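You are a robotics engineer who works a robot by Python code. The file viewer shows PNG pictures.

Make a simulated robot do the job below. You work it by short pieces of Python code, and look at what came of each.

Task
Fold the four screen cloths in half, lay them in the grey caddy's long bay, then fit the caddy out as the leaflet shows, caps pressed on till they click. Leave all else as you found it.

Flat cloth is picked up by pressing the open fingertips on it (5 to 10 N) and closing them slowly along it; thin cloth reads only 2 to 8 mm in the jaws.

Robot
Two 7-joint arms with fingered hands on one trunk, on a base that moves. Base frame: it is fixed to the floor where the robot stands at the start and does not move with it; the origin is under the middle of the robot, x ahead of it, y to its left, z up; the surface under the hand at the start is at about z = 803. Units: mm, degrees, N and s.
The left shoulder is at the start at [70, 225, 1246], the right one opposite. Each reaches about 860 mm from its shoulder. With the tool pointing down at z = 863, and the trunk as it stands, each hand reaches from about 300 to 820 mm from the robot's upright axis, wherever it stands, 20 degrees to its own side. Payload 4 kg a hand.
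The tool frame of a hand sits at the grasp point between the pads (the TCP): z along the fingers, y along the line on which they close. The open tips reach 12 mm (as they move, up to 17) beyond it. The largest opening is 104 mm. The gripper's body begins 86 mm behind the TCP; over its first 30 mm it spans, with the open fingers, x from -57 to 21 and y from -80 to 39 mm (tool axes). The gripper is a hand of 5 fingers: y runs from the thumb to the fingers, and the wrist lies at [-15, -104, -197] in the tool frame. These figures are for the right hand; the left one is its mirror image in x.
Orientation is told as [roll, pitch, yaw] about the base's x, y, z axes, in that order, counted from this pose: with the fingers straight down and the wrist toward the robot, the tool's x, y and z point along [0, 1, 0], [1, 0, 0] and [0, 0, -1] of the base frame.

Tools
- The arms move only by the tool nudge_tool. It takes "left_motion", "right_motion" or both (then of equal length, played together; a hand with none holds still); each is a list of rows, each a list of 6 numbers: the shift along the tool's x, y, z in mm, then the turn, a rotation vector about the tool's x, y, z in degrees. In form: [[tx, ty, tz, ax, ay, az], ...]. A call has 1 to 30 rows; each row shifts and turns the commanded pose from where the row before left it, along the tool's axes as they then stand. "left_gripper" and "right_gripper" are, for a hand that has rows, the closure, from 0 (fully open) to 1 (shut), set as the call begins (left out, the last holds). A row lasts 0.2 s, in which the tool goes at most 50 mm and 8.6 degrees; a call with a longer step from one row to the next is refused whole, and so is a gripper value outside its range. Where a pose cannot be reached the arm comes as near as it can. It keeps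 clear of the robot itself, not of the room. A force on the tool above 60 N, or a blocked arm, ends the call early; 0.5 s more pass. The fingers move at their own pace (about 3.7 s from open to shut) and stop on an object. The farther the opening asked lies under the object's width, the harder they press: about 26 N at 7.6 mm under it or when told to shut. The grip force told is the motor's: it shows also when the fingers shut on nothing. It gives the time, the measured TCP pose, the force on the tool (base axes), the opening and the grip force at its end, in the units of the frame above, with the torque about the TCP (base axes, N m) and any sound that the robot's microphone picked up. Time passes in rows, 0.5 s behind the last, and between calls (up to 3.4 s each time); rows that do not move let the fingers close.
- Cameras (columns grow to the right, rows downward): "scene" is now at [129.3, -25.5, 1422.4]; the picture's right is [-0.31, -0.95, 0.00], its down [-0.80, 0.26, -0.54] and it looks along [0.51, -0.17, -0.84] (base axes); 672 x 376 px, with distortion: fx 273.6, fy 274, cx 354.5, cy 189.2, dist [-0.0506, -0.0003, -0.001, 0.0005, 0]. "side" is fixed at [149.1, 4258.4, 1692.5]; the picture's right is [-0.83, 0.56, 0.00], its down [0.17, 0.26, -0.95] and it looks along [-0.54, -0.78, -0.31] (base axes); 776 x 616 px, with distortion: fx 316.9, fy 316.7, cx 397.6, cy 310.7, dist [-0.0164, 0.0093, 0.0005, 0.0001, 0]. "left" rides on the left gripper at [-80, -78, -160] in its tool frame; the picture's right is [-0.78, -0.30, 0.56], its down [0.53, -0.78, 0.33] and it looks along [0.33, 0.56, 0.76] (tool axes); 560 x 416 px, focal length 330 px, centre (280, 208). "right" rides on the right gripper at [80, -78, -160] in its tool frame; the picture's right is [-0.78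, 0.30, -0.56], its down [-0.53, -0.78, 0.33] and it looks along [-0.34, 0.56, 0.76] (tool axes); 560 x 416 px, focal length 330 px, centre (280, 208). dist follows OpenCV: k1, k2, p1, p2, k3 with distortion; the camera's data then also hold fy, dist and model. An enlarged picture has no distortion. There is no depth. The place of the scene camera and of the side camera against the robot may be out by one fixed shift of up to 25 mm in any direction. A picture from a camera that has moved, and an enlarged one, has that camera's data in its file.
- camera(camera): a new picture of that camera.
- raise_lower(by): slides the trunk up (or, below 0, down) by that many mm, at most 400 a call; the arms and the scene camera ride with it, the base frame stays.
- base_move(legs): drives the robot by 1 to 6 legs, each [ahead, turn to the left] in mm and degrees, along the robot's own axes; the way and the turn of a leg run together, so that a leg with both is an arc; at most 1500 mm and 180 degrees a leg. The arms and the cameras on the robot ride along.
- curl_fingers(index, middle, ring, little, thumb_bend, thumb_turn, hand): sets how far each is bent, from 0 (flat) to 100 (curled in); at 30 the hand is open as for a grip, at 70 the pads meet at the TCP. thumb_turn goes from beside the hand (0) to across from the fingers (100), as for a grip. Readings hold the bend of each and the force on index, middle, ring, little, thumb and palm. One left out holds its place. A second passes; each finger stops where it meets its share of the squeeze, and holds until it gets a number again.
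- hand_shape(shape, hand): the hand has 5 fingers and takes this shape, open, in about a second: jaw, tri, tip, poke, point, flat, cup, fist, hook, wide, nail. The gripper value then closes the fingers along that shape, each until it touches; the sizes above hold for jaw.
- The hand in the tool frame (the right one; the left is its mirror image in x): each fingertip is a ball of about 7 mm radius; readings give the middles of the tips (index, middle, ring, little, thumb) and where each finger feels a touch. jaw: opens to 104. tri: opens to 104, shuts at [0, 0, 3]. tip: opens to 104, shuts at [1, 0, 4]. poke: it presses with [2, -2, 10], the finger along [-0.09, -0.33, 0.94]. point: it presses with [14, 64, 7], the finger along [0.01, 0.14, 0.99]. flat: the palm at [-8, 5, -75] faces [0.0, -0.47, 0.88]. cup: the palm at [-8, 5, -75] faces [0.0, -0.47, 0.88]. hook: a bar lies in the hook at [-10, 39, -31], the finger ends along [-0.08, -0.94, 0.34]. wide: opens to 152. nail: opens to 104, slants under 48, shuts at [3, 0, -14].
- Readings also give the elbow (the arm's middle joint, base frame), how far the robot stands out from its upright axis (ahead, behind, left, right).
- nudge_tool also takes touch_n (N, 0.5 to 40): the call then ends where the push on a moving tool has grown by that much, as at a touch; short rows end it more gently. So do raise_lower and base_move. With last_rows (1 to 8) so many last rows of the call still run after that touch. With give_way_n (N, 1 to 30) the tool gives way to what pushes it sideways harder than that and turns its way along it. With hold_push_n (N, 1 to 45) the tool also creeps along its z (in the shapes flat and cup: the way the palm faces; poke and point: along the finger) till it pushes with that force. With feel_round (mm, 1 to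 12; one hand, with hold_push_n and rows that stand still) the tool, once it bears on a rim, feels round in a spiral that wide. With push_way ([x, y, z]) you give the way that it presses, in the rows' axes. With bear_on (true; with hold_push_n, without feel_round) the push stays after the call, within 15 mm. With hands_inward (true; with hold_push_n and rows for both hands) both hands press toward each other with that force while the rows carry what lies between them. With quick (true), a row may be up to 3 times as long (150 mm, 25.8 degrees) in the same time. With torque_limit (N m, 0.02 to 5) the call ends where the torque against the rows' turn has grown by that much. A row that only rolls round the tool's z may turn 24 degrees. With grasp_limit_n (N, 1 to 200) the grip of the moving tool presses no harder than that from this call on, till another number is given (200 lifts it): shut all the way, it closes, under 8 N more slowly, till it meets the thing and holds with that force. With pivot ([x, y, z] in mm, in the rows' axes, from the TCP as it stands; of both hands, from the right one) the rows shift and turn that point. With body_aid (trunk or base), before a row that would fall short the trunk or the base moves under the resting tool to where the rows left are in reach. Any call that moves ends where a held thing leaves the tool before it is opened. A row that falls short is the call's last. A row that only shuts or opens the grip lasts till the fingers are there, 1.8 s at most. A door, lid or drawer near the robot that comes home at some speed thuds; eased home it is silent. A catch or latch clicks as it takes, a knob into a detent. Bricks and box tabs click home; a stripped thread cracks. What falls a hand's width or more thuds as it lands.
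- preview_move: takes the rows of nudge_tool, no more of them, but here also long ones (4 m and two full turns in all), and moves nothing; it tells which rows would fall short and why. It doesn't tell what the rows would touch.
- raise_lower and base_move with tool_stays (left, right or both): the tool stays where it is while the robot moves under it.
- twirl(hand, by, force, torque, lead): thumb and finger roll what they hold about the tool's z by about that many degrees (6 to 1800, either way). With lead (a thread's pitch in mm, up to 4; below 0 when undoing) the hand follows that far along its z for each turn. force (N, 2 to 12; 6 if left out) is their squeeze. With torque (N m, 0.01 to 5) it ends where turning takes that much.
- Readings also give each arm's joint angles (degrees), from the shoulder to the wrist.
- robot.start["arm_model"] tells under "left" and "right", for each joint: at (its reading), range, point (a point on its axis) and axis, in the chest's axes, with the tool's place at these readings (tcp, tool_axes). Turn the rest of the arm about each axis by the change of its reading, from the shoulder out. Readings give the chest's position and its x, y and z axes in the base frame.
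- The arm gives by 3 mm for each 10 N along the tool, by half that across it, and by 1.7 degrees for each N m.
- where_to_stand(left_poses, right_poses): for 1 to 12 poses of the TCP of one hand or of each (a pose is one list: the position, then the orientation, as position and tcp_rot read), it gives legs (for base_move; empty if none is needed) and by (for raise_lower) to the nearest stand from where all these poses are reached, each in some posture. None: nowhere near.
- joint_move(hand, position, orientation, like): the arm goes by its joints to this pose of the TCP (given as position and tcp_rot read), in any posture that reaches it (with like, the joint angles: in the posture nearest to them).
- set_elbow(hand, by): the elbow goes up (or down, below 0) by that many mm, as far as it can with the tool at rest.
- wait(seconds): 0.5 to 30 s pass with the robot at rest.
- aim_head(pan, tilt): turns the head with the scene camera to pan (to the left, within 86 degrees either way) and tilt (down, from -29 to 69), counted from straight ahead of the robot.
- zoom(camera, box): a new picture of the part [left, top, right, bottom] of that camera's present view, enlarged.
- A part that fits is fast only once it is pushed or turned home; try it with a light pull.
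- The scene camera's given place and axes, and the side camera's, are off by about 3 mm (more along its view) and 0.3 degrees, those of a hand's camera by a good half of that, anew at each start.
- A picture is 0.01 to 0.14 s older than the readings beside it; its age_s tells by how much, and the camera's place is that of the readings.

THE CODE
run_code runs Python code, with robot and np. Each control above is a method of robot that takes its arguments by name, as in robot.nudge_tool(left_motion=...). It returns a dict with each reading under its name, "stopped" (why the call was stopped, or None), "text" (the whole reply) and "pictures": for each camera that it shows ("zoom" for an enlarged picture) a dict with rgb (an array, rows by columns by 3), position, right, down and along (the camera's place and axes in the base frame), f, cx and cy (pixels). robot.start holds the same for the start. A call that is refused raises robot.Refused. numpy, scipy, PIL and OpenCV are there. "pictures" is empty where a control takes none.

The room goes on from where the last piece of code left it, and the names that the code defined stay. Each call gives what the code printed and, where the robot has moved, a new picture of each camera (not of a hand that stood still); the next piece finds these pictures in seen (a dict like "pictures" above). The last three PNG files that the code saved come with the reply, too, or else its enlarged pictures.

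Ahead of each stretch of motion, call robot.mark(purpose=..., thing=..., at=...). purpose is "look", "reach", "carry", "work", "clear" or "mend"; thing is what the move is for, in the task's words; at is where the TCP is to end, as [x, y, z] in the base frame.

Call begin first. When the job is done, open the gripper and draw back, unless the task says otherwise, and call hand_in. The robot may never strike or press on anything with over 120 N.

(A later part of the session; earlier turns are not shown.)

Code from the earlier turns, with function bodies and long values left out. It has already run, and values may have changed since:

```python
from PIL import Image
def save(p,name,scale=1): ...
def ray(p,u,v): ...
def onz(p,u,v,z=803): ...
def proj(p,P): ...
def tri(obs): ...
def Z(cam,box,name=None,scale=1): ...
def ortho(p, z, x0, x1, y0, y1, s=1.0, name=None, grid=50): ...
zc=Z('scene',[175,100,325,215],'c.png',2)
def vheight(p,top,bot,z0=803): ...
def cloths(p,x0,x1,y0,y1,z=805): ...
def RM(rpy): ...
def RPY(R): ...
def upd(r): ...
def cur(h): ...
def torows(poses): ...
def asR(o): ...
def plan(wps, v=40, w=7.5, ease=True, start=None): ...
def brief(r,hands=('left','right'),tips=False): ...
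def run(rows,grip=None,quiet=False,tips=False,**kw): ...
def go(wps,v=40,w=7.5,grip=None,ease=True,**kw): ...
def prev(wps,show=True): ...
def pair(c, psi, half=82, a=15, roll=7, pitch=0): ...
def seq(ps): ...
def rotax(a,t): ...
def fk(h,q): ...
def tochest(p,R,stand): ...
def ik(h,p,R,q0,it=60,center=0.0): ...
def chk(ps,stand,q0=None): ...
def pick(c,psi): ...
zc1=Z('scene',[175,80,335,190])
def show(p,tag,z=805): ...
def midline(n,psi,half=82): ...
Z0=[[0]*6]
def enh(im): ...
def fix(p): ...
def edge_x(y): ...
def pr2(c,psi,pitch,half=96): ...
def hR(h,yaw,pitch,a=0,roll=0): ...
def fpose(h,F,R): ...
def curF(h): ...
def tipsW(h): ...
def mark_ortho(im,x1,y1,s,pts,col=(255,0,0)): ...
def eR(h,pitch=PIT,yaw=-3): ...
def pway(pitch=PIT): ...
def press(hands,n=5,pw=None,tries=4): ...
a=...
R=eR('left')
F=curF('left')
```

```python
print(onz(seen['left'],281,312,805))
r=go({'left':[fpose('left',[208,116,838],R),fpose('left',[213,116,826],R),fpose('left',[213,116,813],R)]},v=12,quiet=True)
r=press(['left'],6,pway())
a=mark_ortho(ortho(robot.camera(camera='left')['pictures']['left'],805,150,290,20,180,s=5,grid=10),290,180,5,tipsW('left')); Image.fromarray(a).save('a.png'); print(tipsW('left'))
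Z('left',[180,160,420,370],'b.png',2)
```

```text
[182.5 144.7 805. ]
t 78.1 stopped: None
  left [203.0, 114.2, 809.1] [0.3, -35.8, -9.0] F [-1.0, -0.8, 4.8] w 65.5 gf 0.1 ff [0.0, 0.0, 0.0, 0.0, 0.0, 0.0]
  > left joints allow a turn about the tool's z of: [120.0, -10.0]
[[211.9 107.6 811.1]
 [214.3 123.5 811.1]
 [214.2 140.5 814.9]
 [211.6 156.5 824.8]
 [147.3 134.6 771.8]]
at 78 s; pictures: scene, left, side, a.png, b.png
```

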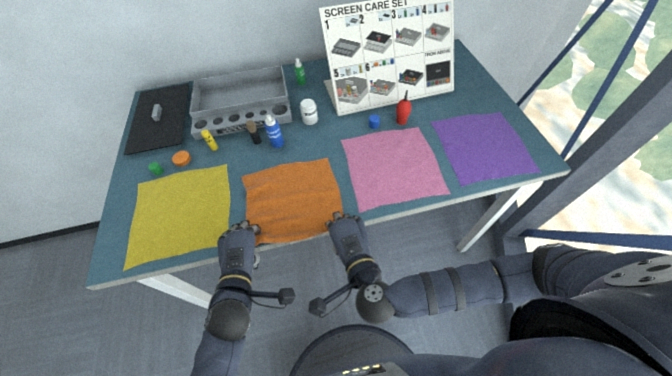

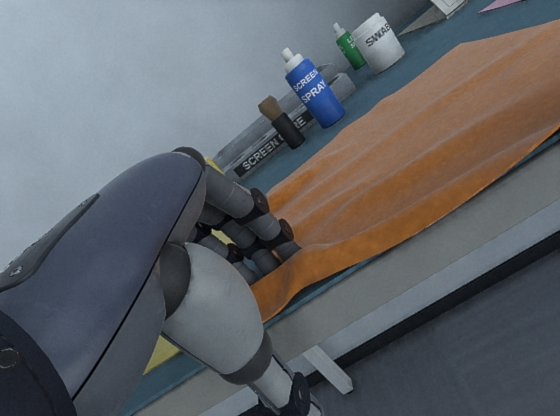

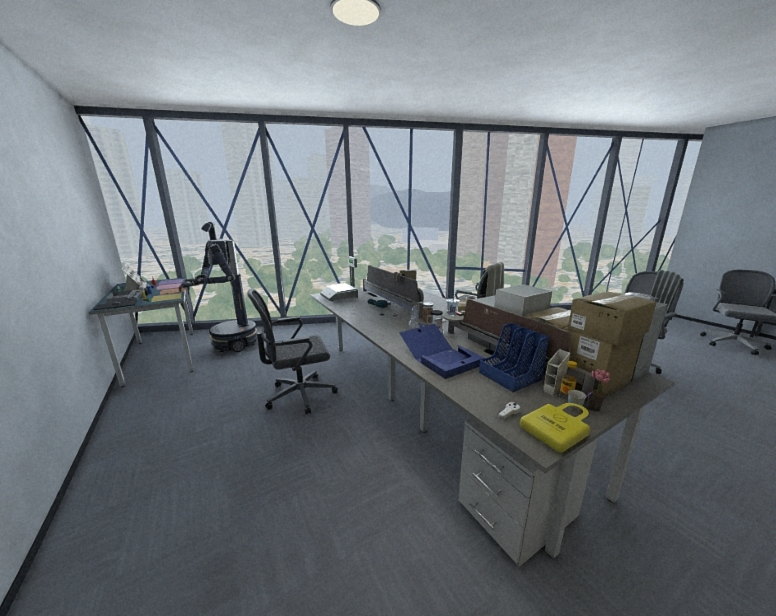

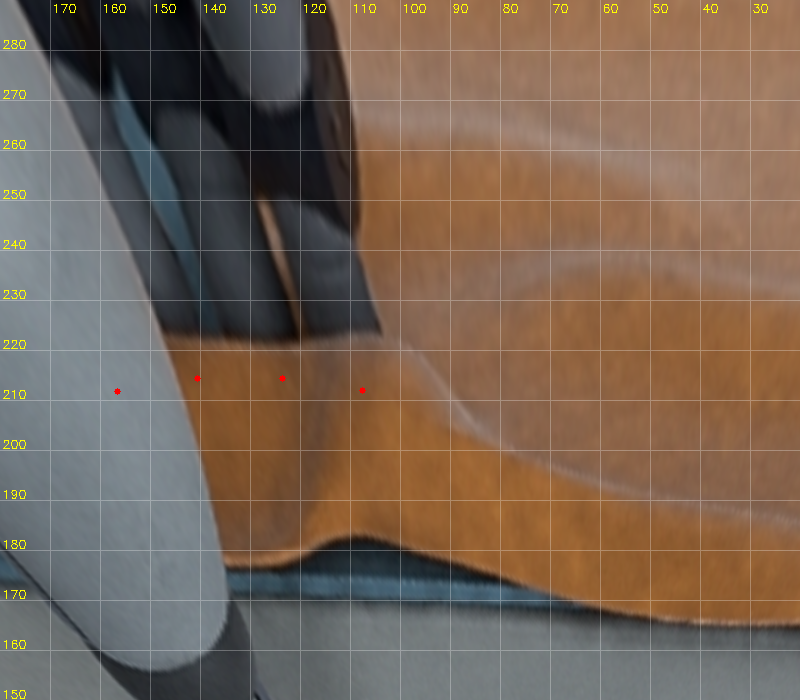

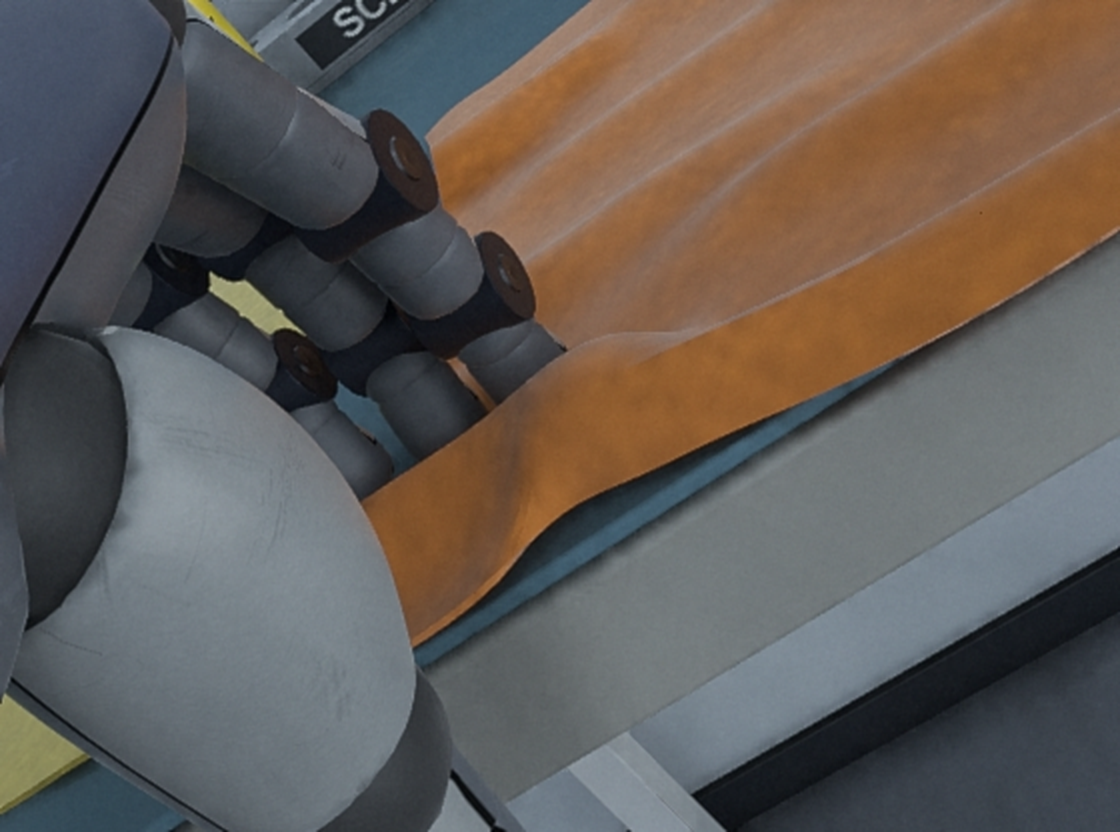

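```python
F=curF('left')
r=go({'left':[fpose('left',[179,116,F[2]],R)]},v=7,hold_push_n=6,push_way=pway(),tips=True); print(tipsW('left'))
Z('left',[180,160,420,370],'a.png',2)
r=upd(robot.curl_fingers(hand='left',thumb_bend=72)); brief(r,['left'],tips=True); print(r['left_bend'])
Z('left',[180,160,420,370],'b.png',2)
```

```text
t 79.8 stopped: None
  left [170.9, 114.5, 807.6] [0.3, -36.0, -9.0] F [2.6, -0.2, 5.3] w 67.3 gf 0.2 ff [0.0, 0.0, 0.0, 0.0, 0.0, 0.0]
    tips [[-5.4, 10.4, 4.4], [10.9, 14.5, 6.2], [27.7, 9.1, -0.5], [43.2, 10.7, -11.4], [12.2, -69.9, -3.8]] q [-28.0, 7.1, -17.4, 114.9, -38.7, -16.5, 38.2] elb [-316.0, 261.0, 947.0]
  > left joints allow a turn about the tool's z of: [310.0, -10.0]
[[180.9 107.5 810.1]
 [187.8 122.9 811.2]
 [182.1 140.8 813.5]
 [179.4 156.8 823.3]
 [114.7 135.7 769.6]]
t 81.0 stopped: None
  left [170.8, 114.5, 807.6] [0.3, -36.0, -9.0] F [2.1, -0.3, 5.6] w 4.0 gf 0.0 ff [0.0, 0.0, 0.1, 0.0, 0.0, 0.0]
    tips [[-6.1, 10.7, 4.8], [10.9, 14.5, 6.2], [27.7, 9.1, -0.5], [43.2, 10.7, -11.4], [1.8, -6.1, 3.2]] q [-28.0, 7.1, -17.4, 114.9, -38.7, -16.5, 38.2] elb [-316.0, 261.0, 947.0]
[66.0, 63.0, 69.0, 69.0, 72.0, 100.0]
at 81 s; pictures: scene, left, side, a.png, b.png
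```

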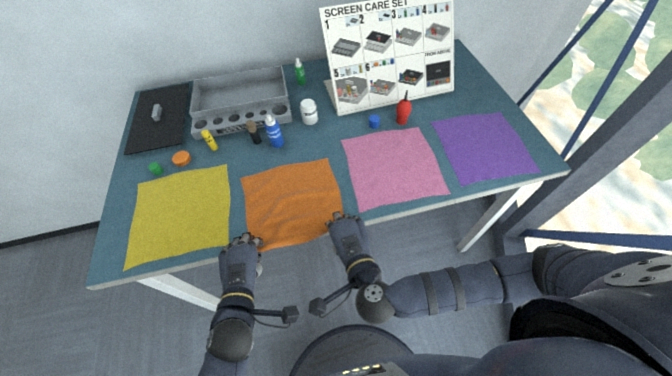

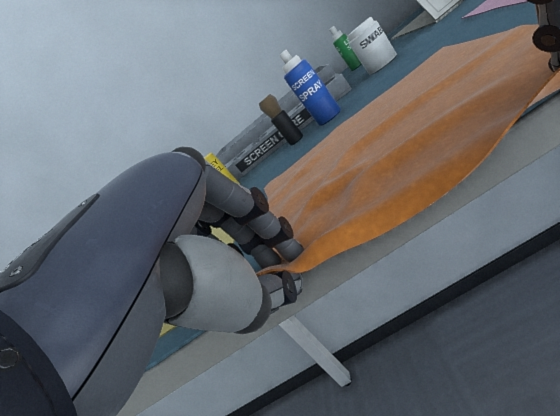

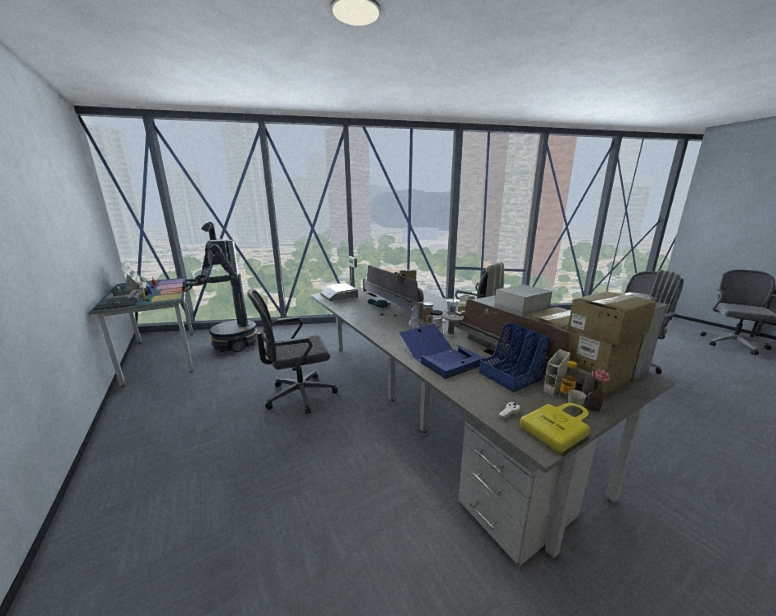

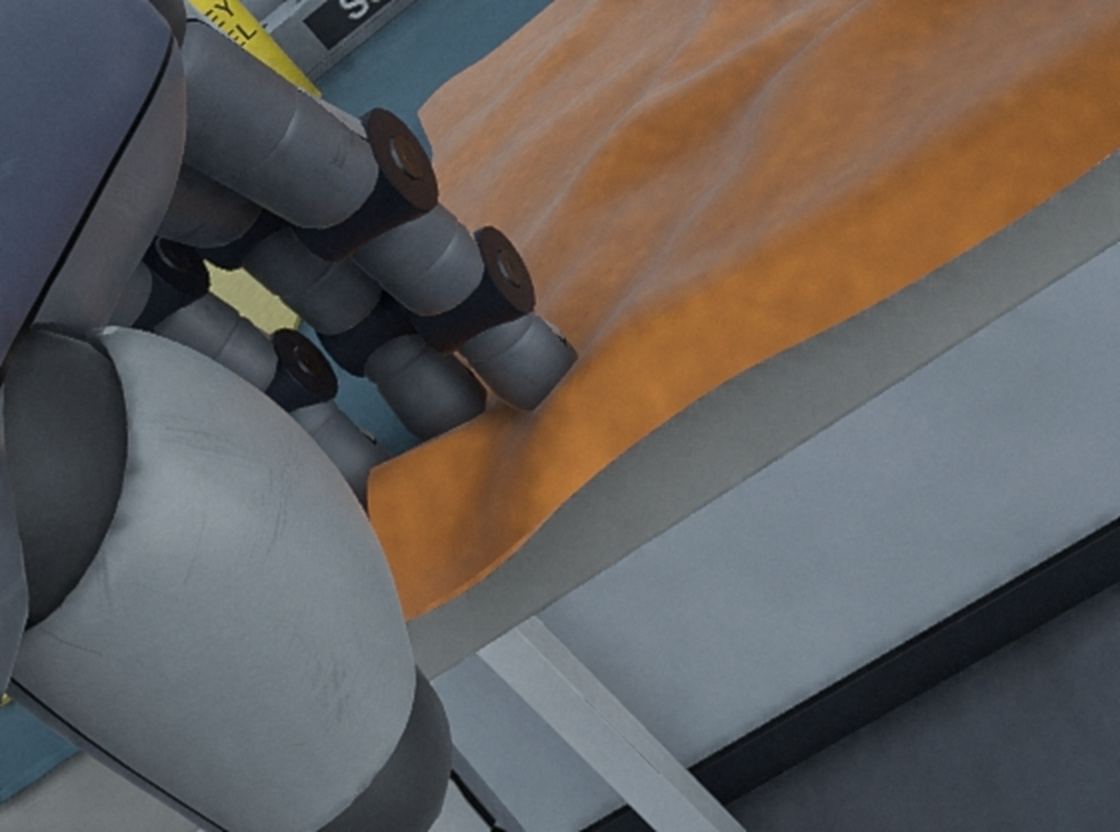

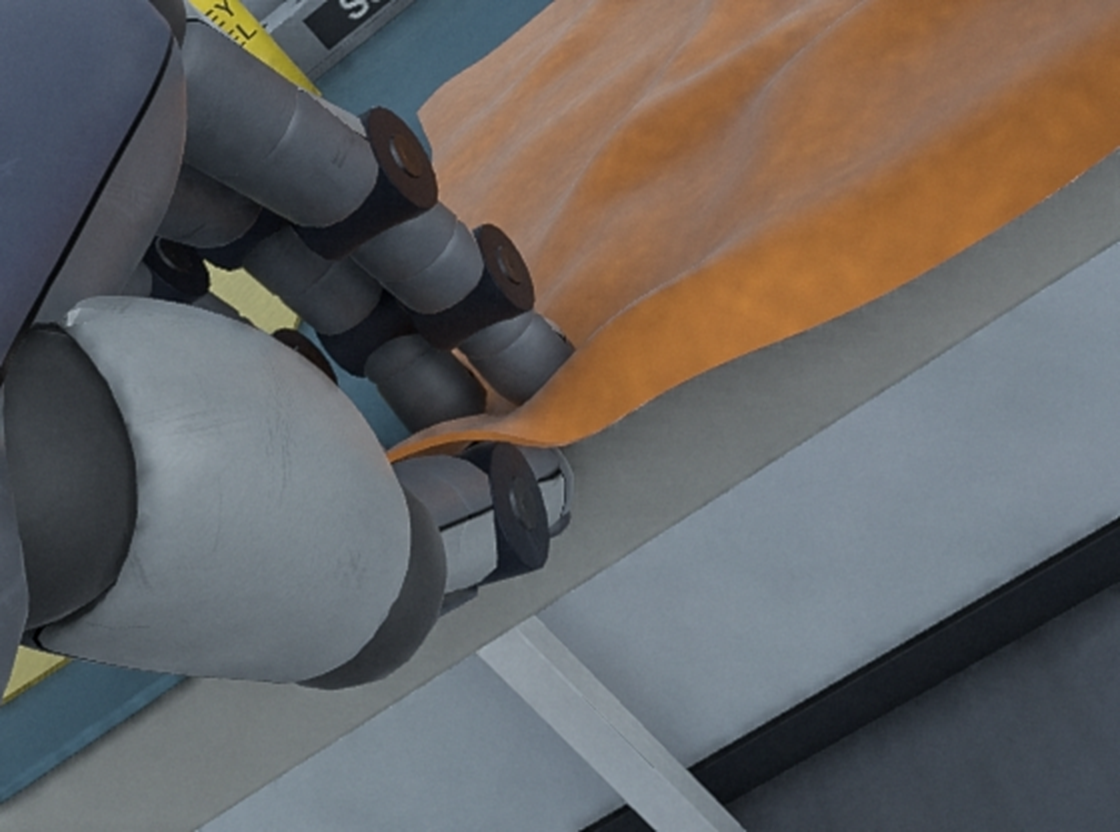

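```python
r=run({'left':Z0*2},grip=1.0,grasp_limit_n=12,tips=True)
robot.mark(purpose='carry',thing='orange screen cloth',at=[200,21,880])
def pr2(c,psi,pitch,half=93): return pair(c,psi,half,6,3,pitch)
r=go(seq([pr2([166,21,825],-3,-36),pr2([195,21,880],-3,-30)]),v=15,tips=True)
```

```text
t 82.3 stopped: None
  left [170.1, 113.9, 808.3] [0.4, -36.0, -9.1] F [1.6, -1.0, 6.2] w 0.0 gf 5.2 ff [0.1, 0.0, 2.2, 0.0, 0.1, 0.0]
    tips [[-6.1, 10.7, 4.8], [12.1, 12.8, 6.0], [28.1, 3.3, 1.3], [41.8, 2.7, -11.9], [0.0, -4.5, 3.7]] q [-28.1, 7.1, -17.5, 115.0, -38.7, -16.6, 38.2] elb [-316.0, 261.0, 947.0]
  > left joints allow a turn about the tool's z of: [310.0, -10.0]
t 84.4 stopped: None
  left [199.7, 114.2, 876.8] [0.9, -29.5, -10.0] F [-0.1, 0.8, 2.0] w 0.0 gf 12.2 ff [0.0, 0.0, 0.0, 0.2, 0.1, 0.0]
    tips [[-5.9, 8.6, 6.3], [11.8, 6.2, 4.6], [27.0, -0.6, -1.2], [42.0, 1.6, -12.3], [1.2, -3.4, 4.1]] q [-15.6, 16.7, -24.7, 126.8, -20.8, -44.2, 29.8] elb [-246.0, 312.0, 934.0]
  right [188.6, -70.5, 874.7] [-0.5, -29.4, 4.2] F [-0.9, -0.8, -0.7] w 0.0 gf 25.4 ff [0.0, 0.0, 0.0, 0.0, 0.0, 0.0]
    tips [[10.8, 9.1, 4.5], [-10.8, 8.4, 3.8], [-26.5, -0.8, -1.9], [-42.9, 3.7, -11.3], [2.0, 3.9, 1.3]] q [22.6, 35.3, -75.5, 124.3, -34.4, -78.2, 79.2] elb [-69.0, -400.0, 989.0]
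  > left joints allow a turn about the tool's z of: [310.0, -30.0]
  > right joints allow a turn about the tool's z of: [90.0, -120.0]
at 85 s; pictures: scene, right, left, side
```

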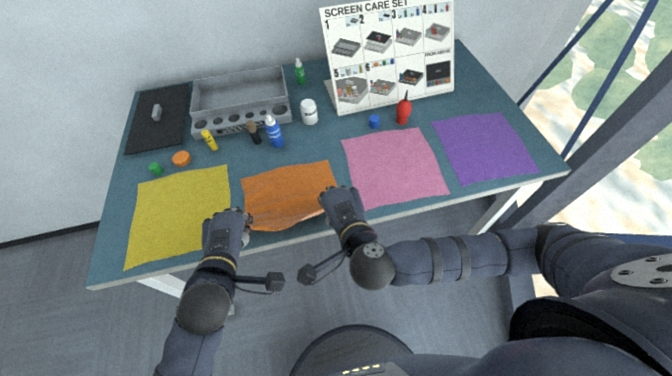

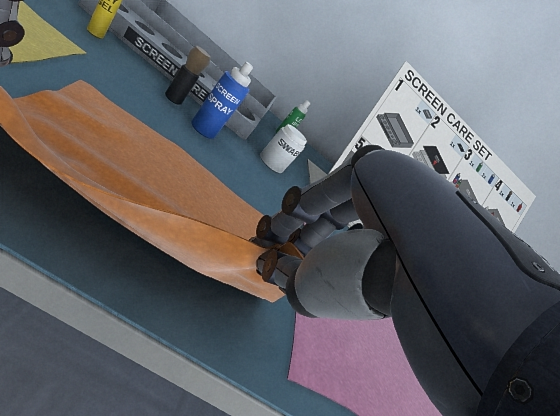

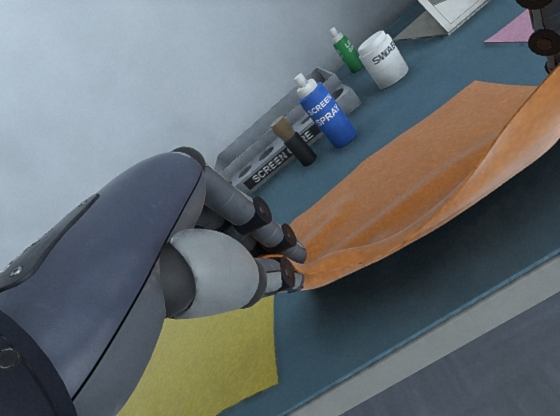

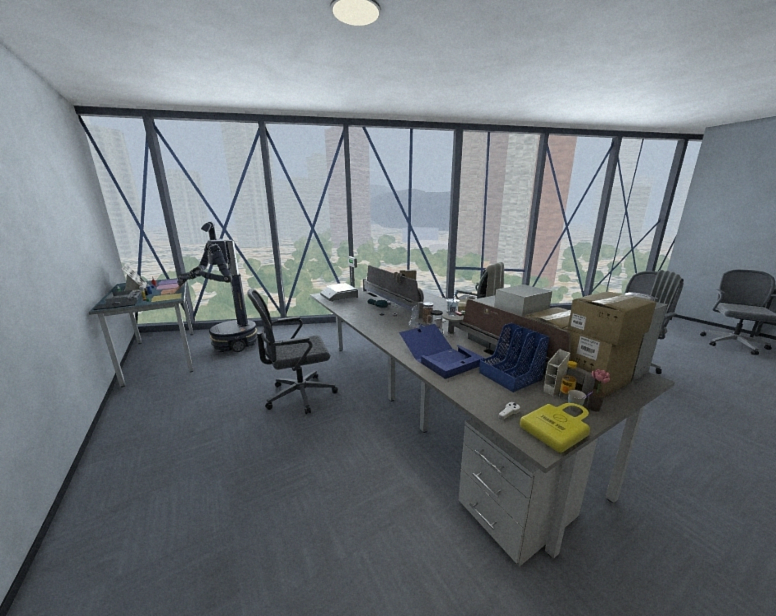

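```python
robot.mark(purpose='carry',thing='orange screen cloth',at=[400,40,1150])
W=seq([pr2([275,21,965],-3,-22,97),pr2([360,25,1060],-3,-14,98),pr2([395,40,1150],-3,-12,98)]); prev(W)
r=go(W,v=28,tips=True)
Z('side',[110,200,230,320],'a.png',1); Z('scene',[150,20,420,260],'b.png',2)
```

```text
every row is in reach
left fingertips at the last pose, as now bent (base frame): [[408.0, 130.0, 1146.0], [408.0, 150.0, 1146.0], [404.0, 166.0, 1150.0], [406.0, 181.0, 1161.0], [398.0, 140.0, 1145.0]]
right fingertips at the last pose, as now bent (base frame): [[399.0, -46.0, 1147.0], [400.0, -68.0, 1147.0], [391.0, -85.0, 1151.0], [394.0, -101.0, 1161.0], [394.0, -55.0, 1150.0]]
t 88.3 stopped: None
  left [399.7, 138.5, 1149.9] [-2.0, -12.3, -9.3] F [-1.0, -3.4, 2.1] w 0.0 gf 12.0 ff [0.0, 0.1, 0.0, 0.0, 0.0, 0.0]
    tips [[-5.9, 8.6, 6.3], [11.8, 6.2, 4.6], [27.0, -0.6, -1.2], [42.0, 1.6, -12.3], [1.2, -3.4, 4.1]] q [55.4, 12.5, -19.2, 98.6, 22.2, -97.4, 17.4] elb [99.0, 289.0, 1077.0]
  right [390.4, -58.1, 1149.9] [1.8, -11.9, 3.0] F [0.2, 0.0, -0.9] w 0.0 gf 25.9 ff [0.0, 0.0, 0.0, 0.0, 0.0, 0.1]
    tips [[10.5, 10.1, 4.3], [-10.8, 8.4, 3.8], [-26.5, -0.8, -1.9], [-42.9, 3.7, -11.3], [1.4, 3.9, 0.6]] q [70.0, 17.9, -48.8, 96.4, 30.2, -94.0, 48.0] elb [123.0, -313.0, 1149.0]
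  > left joints allow a turn about the tool's z of: [130.0, -70.0]
  > right joints allow a turn about the tool's z of: [120.0, -140.0]
at 89 s; pictures: scene, right, left, side, a.png, b.png
```

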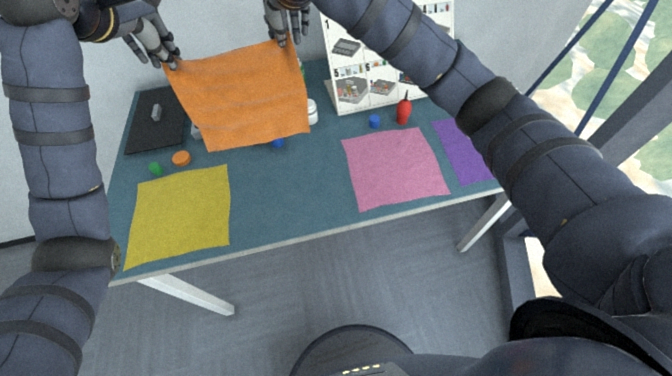

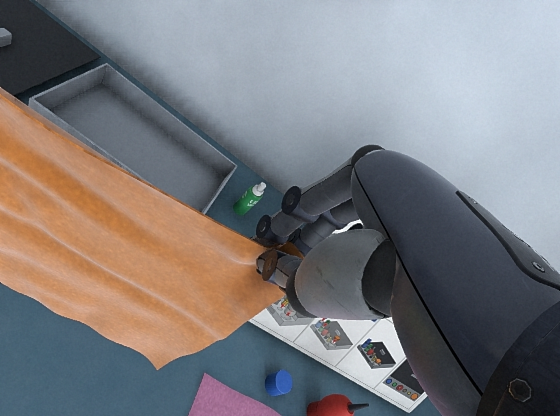

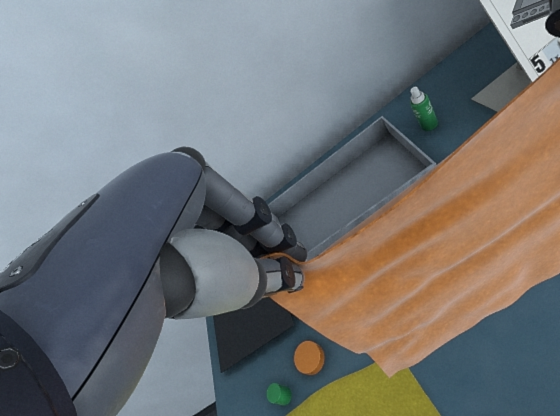

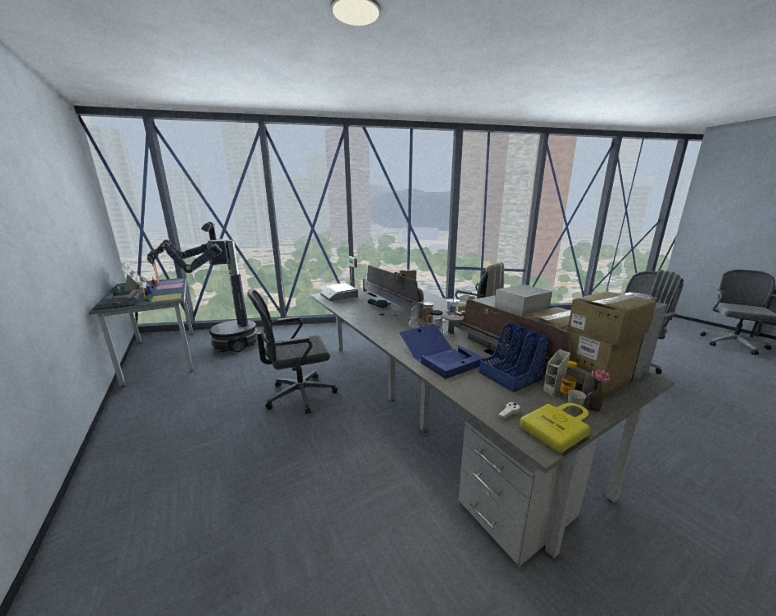

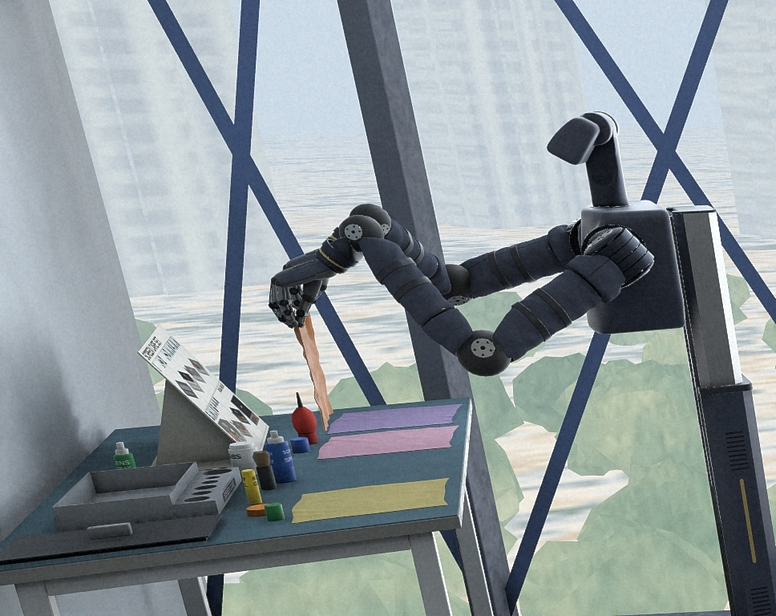

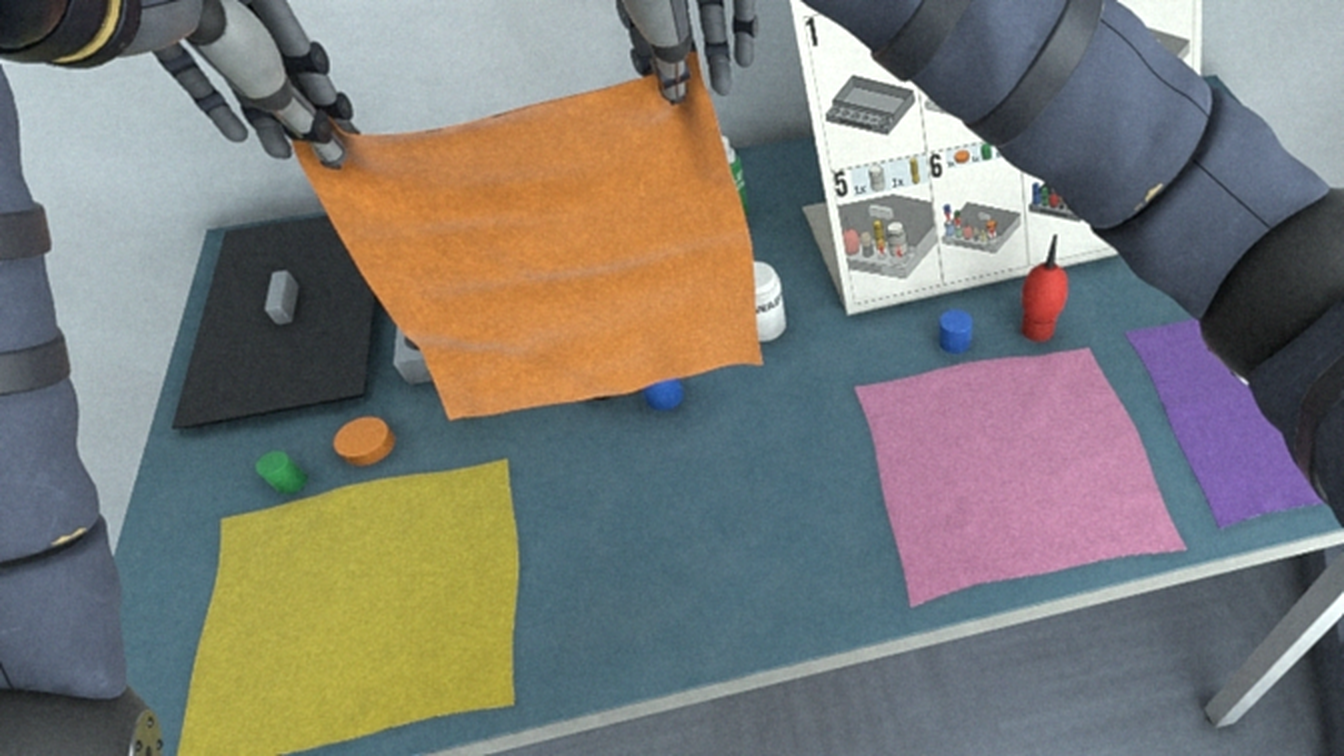

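```python
zs=fix(Z('scene',[150,20,420,260]))
print('BL',tri([(seen['left'],390,377),(zs,225,209.5)])); print('BR',tri([(seen['right'],158,370),(zs,381,182)]))
Z('left',[220,60,560,340],'a.png',2); Z('right',[0,60,340,340],'b.png',2)
zs2=Z('scene',[150,25,320,85],'c.png',2)
```

```text
BL (array([389.7, 167.7, 935.1]), [0.5, 0.5])
BR (array([381.8, -75.8, 924.8]), [0.3, 0.3])
at 90 s; pictures: a.png, b.png, c.png
```

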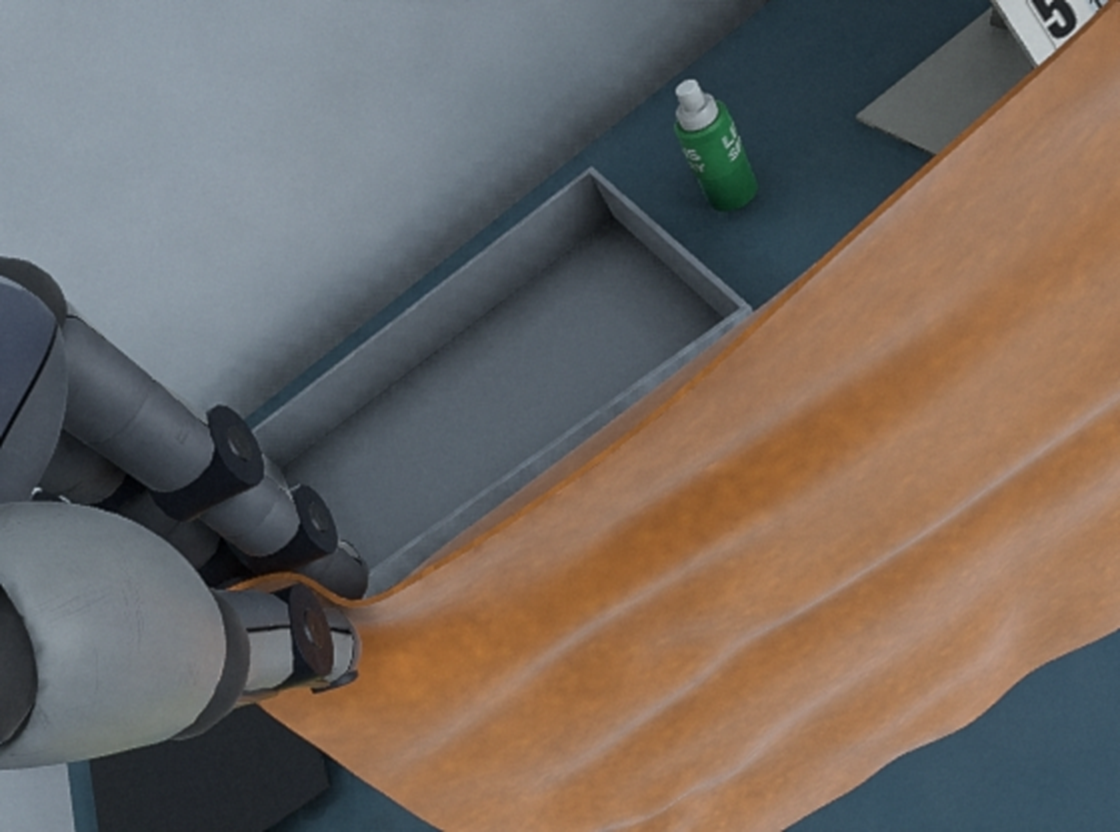

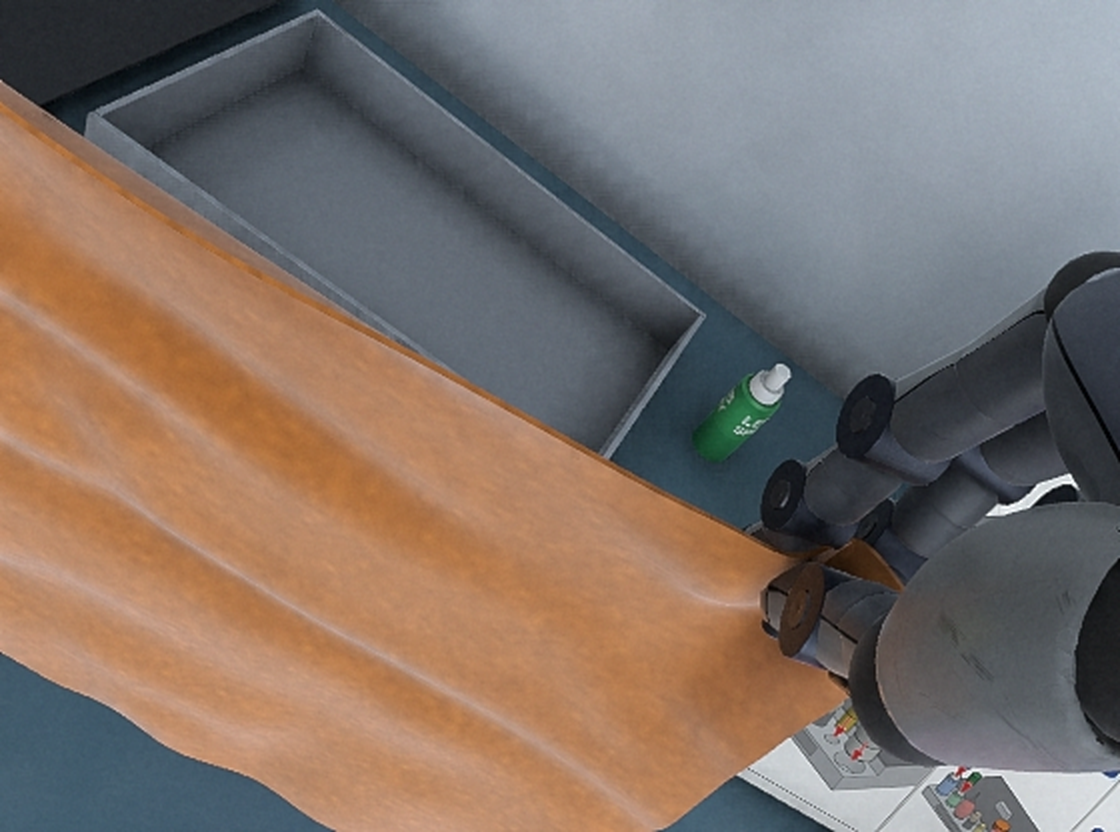

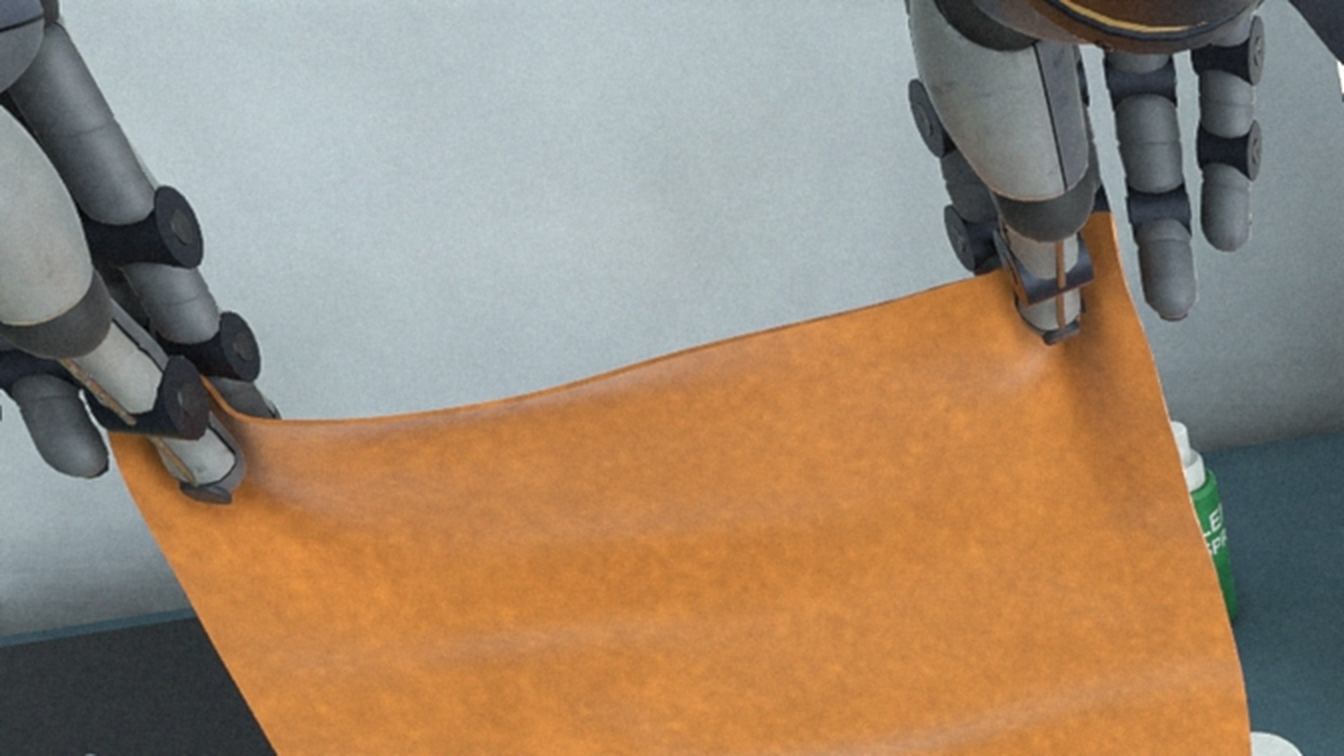

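```python
zc1f=fix(zc1); zcf=fix(zc)
print('FL',tri([(zcf,153,97.5),(seen['right'],107,64)])); print('FR',tri([(zcf,491,41.5),(seen['right'],237,165.5),(seen['left'],384,117)]))
print('NL',tri([(zcf,138.5,249),(seen['right'],29.5,98)])); print('NR',tri([(zcf,517,178.5),(seen['left'],437,164)]))
print('floor FL',tri([(zcf,181,134),(seen['right'],102.5,84)]))
robot.mark(purpose='carry',thing='orange screen cloth',at=[715,40,1150])
r=upd(robot.base_move(legs=[[320,0]])); brief(r,tips=True); print(r['chest position'])
```

```text
FL (array([880.8, 267.5, 805.7]), [2.7, 2.7])
FR (array([799.3, -58.4, 855.6]), [2.9, 2.3, 2.2])
NL (array([622.1, 238. , 886.3]), [1.3, 1.3])
NR (array([625.7, -47.1, 859.4]), [1.1, 1.1])
floor FL (array([837.8, 247.1, 792.1]), [2.5, 2.5])
t 92.2 stopped: None
  left [721.3, 135.3, 1151.4] [-2.0, -11.9, -9.5] F [-1.3, -0.4, -0.3] w 0.0 gf 11.9 ff [0.0, 0.0, 0.0, 0.1, 0.0, 0.0]
    tips [[-5.9, 8.6, 6.3], [11.8, 6.2, 4.6], [27.0, -0.6, -1.2], [42.0, 1.6, -12.3], [1.2, -3.4, 4.1]] q [55.7, 12.5, -19.3, 98.3, 22.4, -97.8, 17.3] elb [424.0, 287.0, 1079.0]
  right [711.8, -60.3, 1151.2] [1.6, -11.8, 2.9] F [-1.0, -1.2, -0.3] w 0.0 gf 25.8 ff [0.0, 0.0, 0.0, 0.1, 0.0, 0.0]
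    tips [[10.5, 10.1, 4.3], [-10.8, 8.4, 3.8], [-26.5, -0.8, -1.9], [-42.9, 3.7, -11.3], [1.4, 3.9, 0.6]] q [70.3, 17.6, -48.9, 96.0, 30.3, -94.2, 47.7] elb [447.0, -314.0, 1150.0]
[72.1, -1.0, 1245.3]
at 92 s; pictures: scene, right, left, side
```

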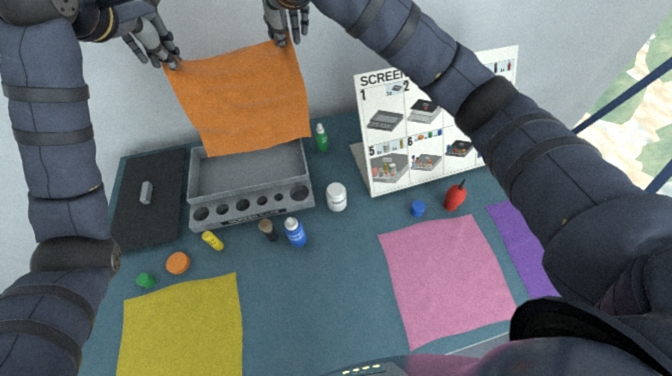

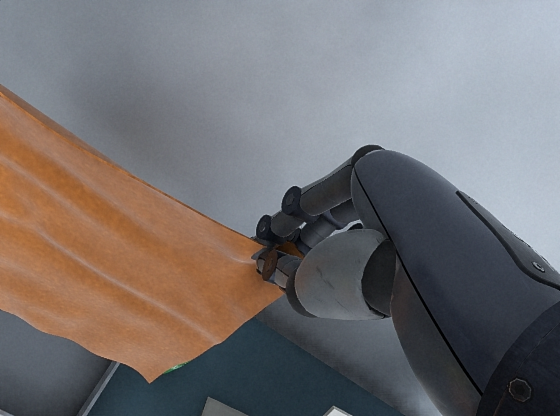

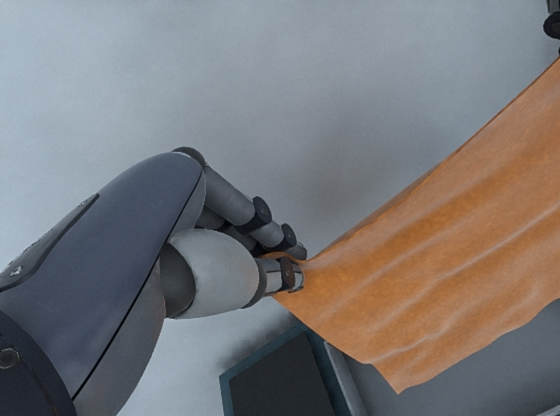

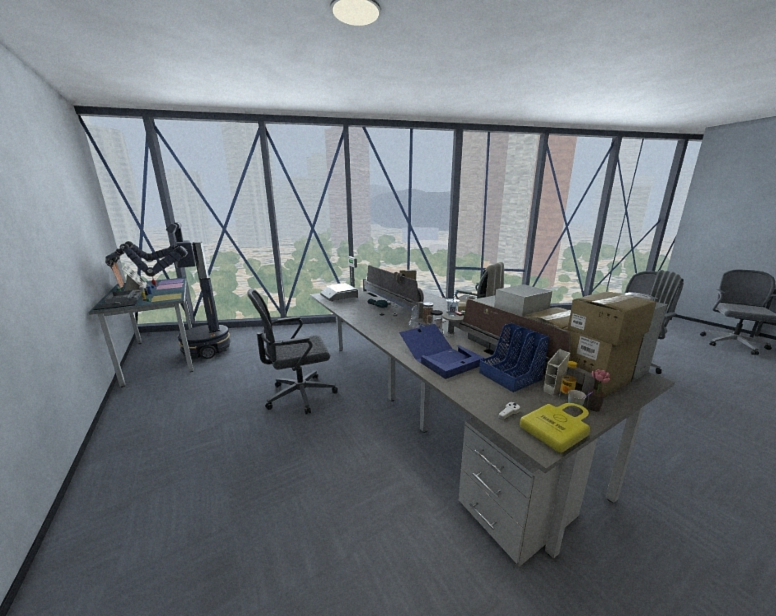

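```python
BC=np.array([730,98.]); BPSI=-4.0
bu=np.array([np.cos(np.radians(BPSI)),np.sin(np.radians(BPSI))]); bv=np.array([-bu[1],bu[0]])
def bay(u,v,z,pitch,half=98,dz=0,du=0,a=6,roll=2):
    P=pair([*(BC+u*bu+v*bv),z],BPSI,half,a,roll,pitch)
    P['left']=(P['left'][0]+[du*bu[0],du*bu[1],dz],P['left'][1]); return P
robot.mark(purpose='work',thing='orange screen cloth',at=[670,97,912])
W=seq([bay(55,-6,1105,-12,dz=-8),bay(72,-6,1060,-12,dz=-10),bay(73,-6,1036,-12,dz=-10)]); prev(W)
r=go(W,v=22)
zs=Z('scene',[160,60,350,240],'a.png',2)
```

```text
every row is in reach
left fingertips at the last pose, as now bent (base frame): [[819.0, 176.0, 1021.0], [820.0, 195.0, 1021.0], [815.0, 211.0, 1026.0], [818.0, 226.0, 1037.0], [809.0, 186.0, 1020.0]]
right fingertips at the last pose, as now bent (base frame): [[807.0, 1.0, 1032.0], [806.0, -21.0, 1032.0], [797.0, -38.0, 1036.0], [800.0, -54.0, 1047.0], [801.0, -9.0, 1036.0]]
t 95.7 stopped: None
  left [811.0, 184.4, 1024.7] [-0.6, -11.7, -10.4] F [0.4, -2.2, -0.6] w 0.0 gf 12.4 ff [0.0, 0.0, 0.0, 0.0, 0.0, 0.0]
  right [796.8, -10.8, 1035.0] [0.8, -11.9, 2.2] F [1.1, -1.2, -0.3] w 0.0 gf 26.4 ff [0.1, 0.0, 0.0, 0.1, 0.0, 0.0]
  > left joints allow a turn about the tool's z of: [70.0, -100.0]
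  > right joints allow a turn about the tool's z of: [60.0, -80.0]
at 96 s; pictures: scene, right, left, side, a.png
```

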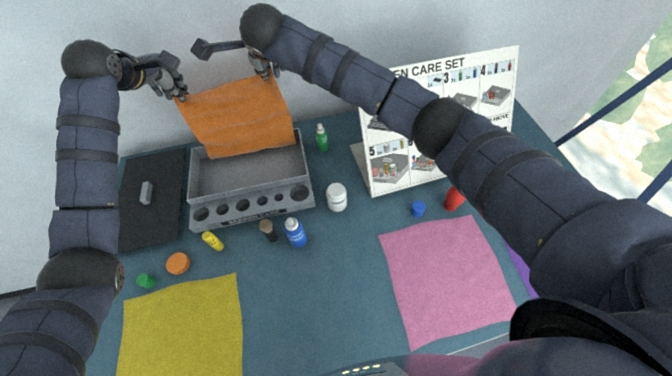

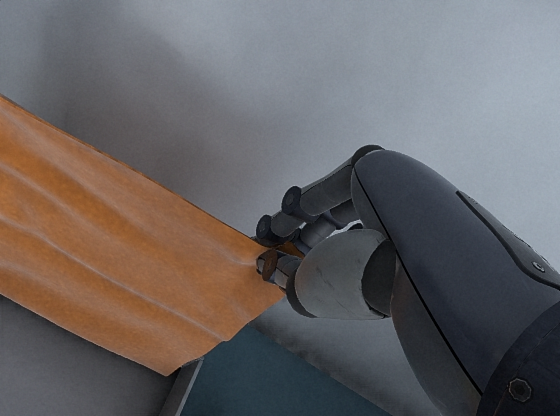

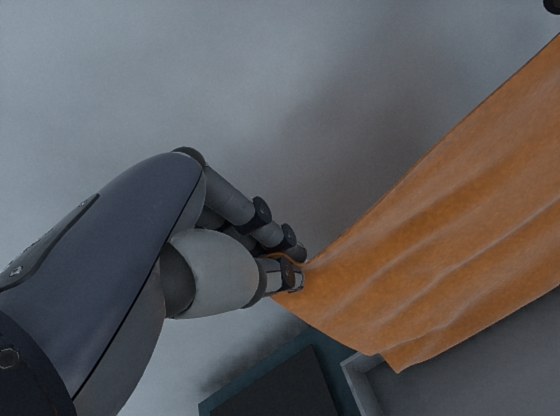

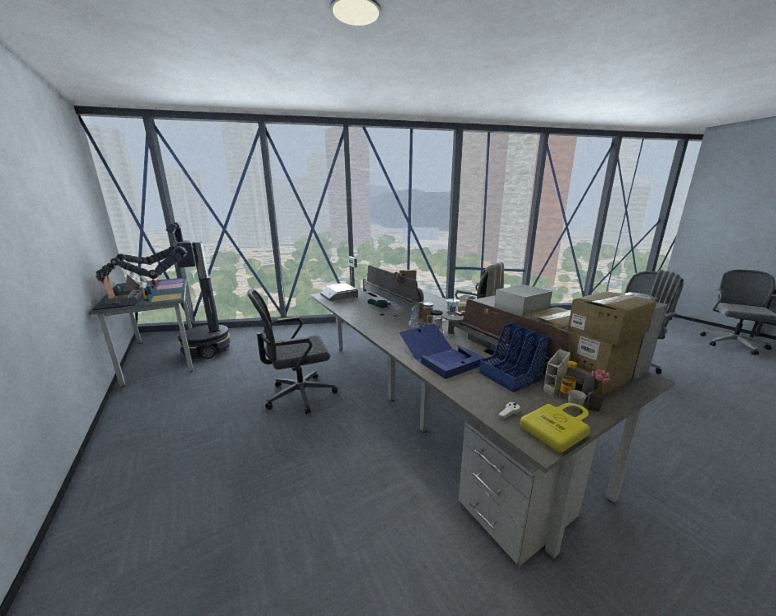

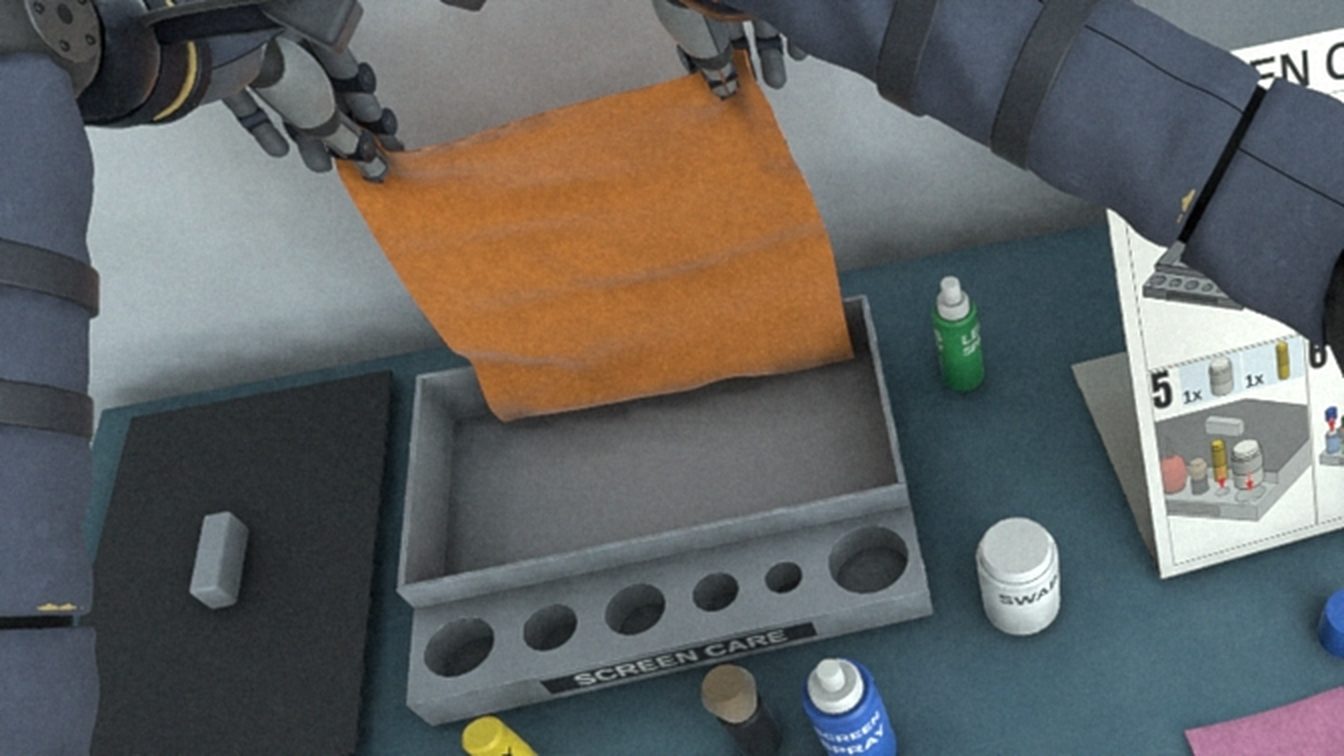

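```python
print([onz(fix(zs),u/2,v/2,809) for u,v in [(502,421),(853,358)]])
W=seq([bay(52,-3,1021,-10,dz=-10),bay(0,0,970,-8,dz=-10),bay(-55,0,915,-6,dz=-10)]); prev(W)
r=go(W,v=16)
zs=Z('scene',[160,80,350,240],'a.png',2)
```

```text
[array([809.8, 209.3, 809. ]), array([790.4, -39.2, 809. ])]
every row is in reach
left fingertips at the last pose, as now bent (base frame): [[690.0, 190.0, 900.0], [690.0, 210.0, 900.0], [686.0, 226.0, 905.0], [690.0, 241.0, 916.0], [680.0, 200.0, 900.0]]
right fingertips at the last pose, as now bent (base frame): [[678.0, 16.0, 911.0], [677.0, -7.0, 912.0], [668.0, -23.0, 916.0], [673.0, -39.0, 927.0], [672.0, 6.0, 916.0]]
t 99.8 stopped: None
  left [682.3, 199.4, 904.8] [-1.4, -6.3, -9.6] F [1.1, -0.4, 0.9] w 0.0 gf 12.2 ff [0.0, 0.1, 0.0, 0.0, 0.1, 0.1]
  right [668.5, 4.8, 914.8] [1.3, -6.1, 2.2] F [0.0, 0.3, 0.2] w 0.0 gf 26.3 ff [0.1, 0.0, 0.0, 0.0, 0.0, 0.1]
  > left joints allow a turn about the tool's z of: [180.0, -120.0]
  > right joints allow a turn about the tool's z of: [70.0, -140.0]
at 100 s; pictures: scene, right, left, side, a.png
```

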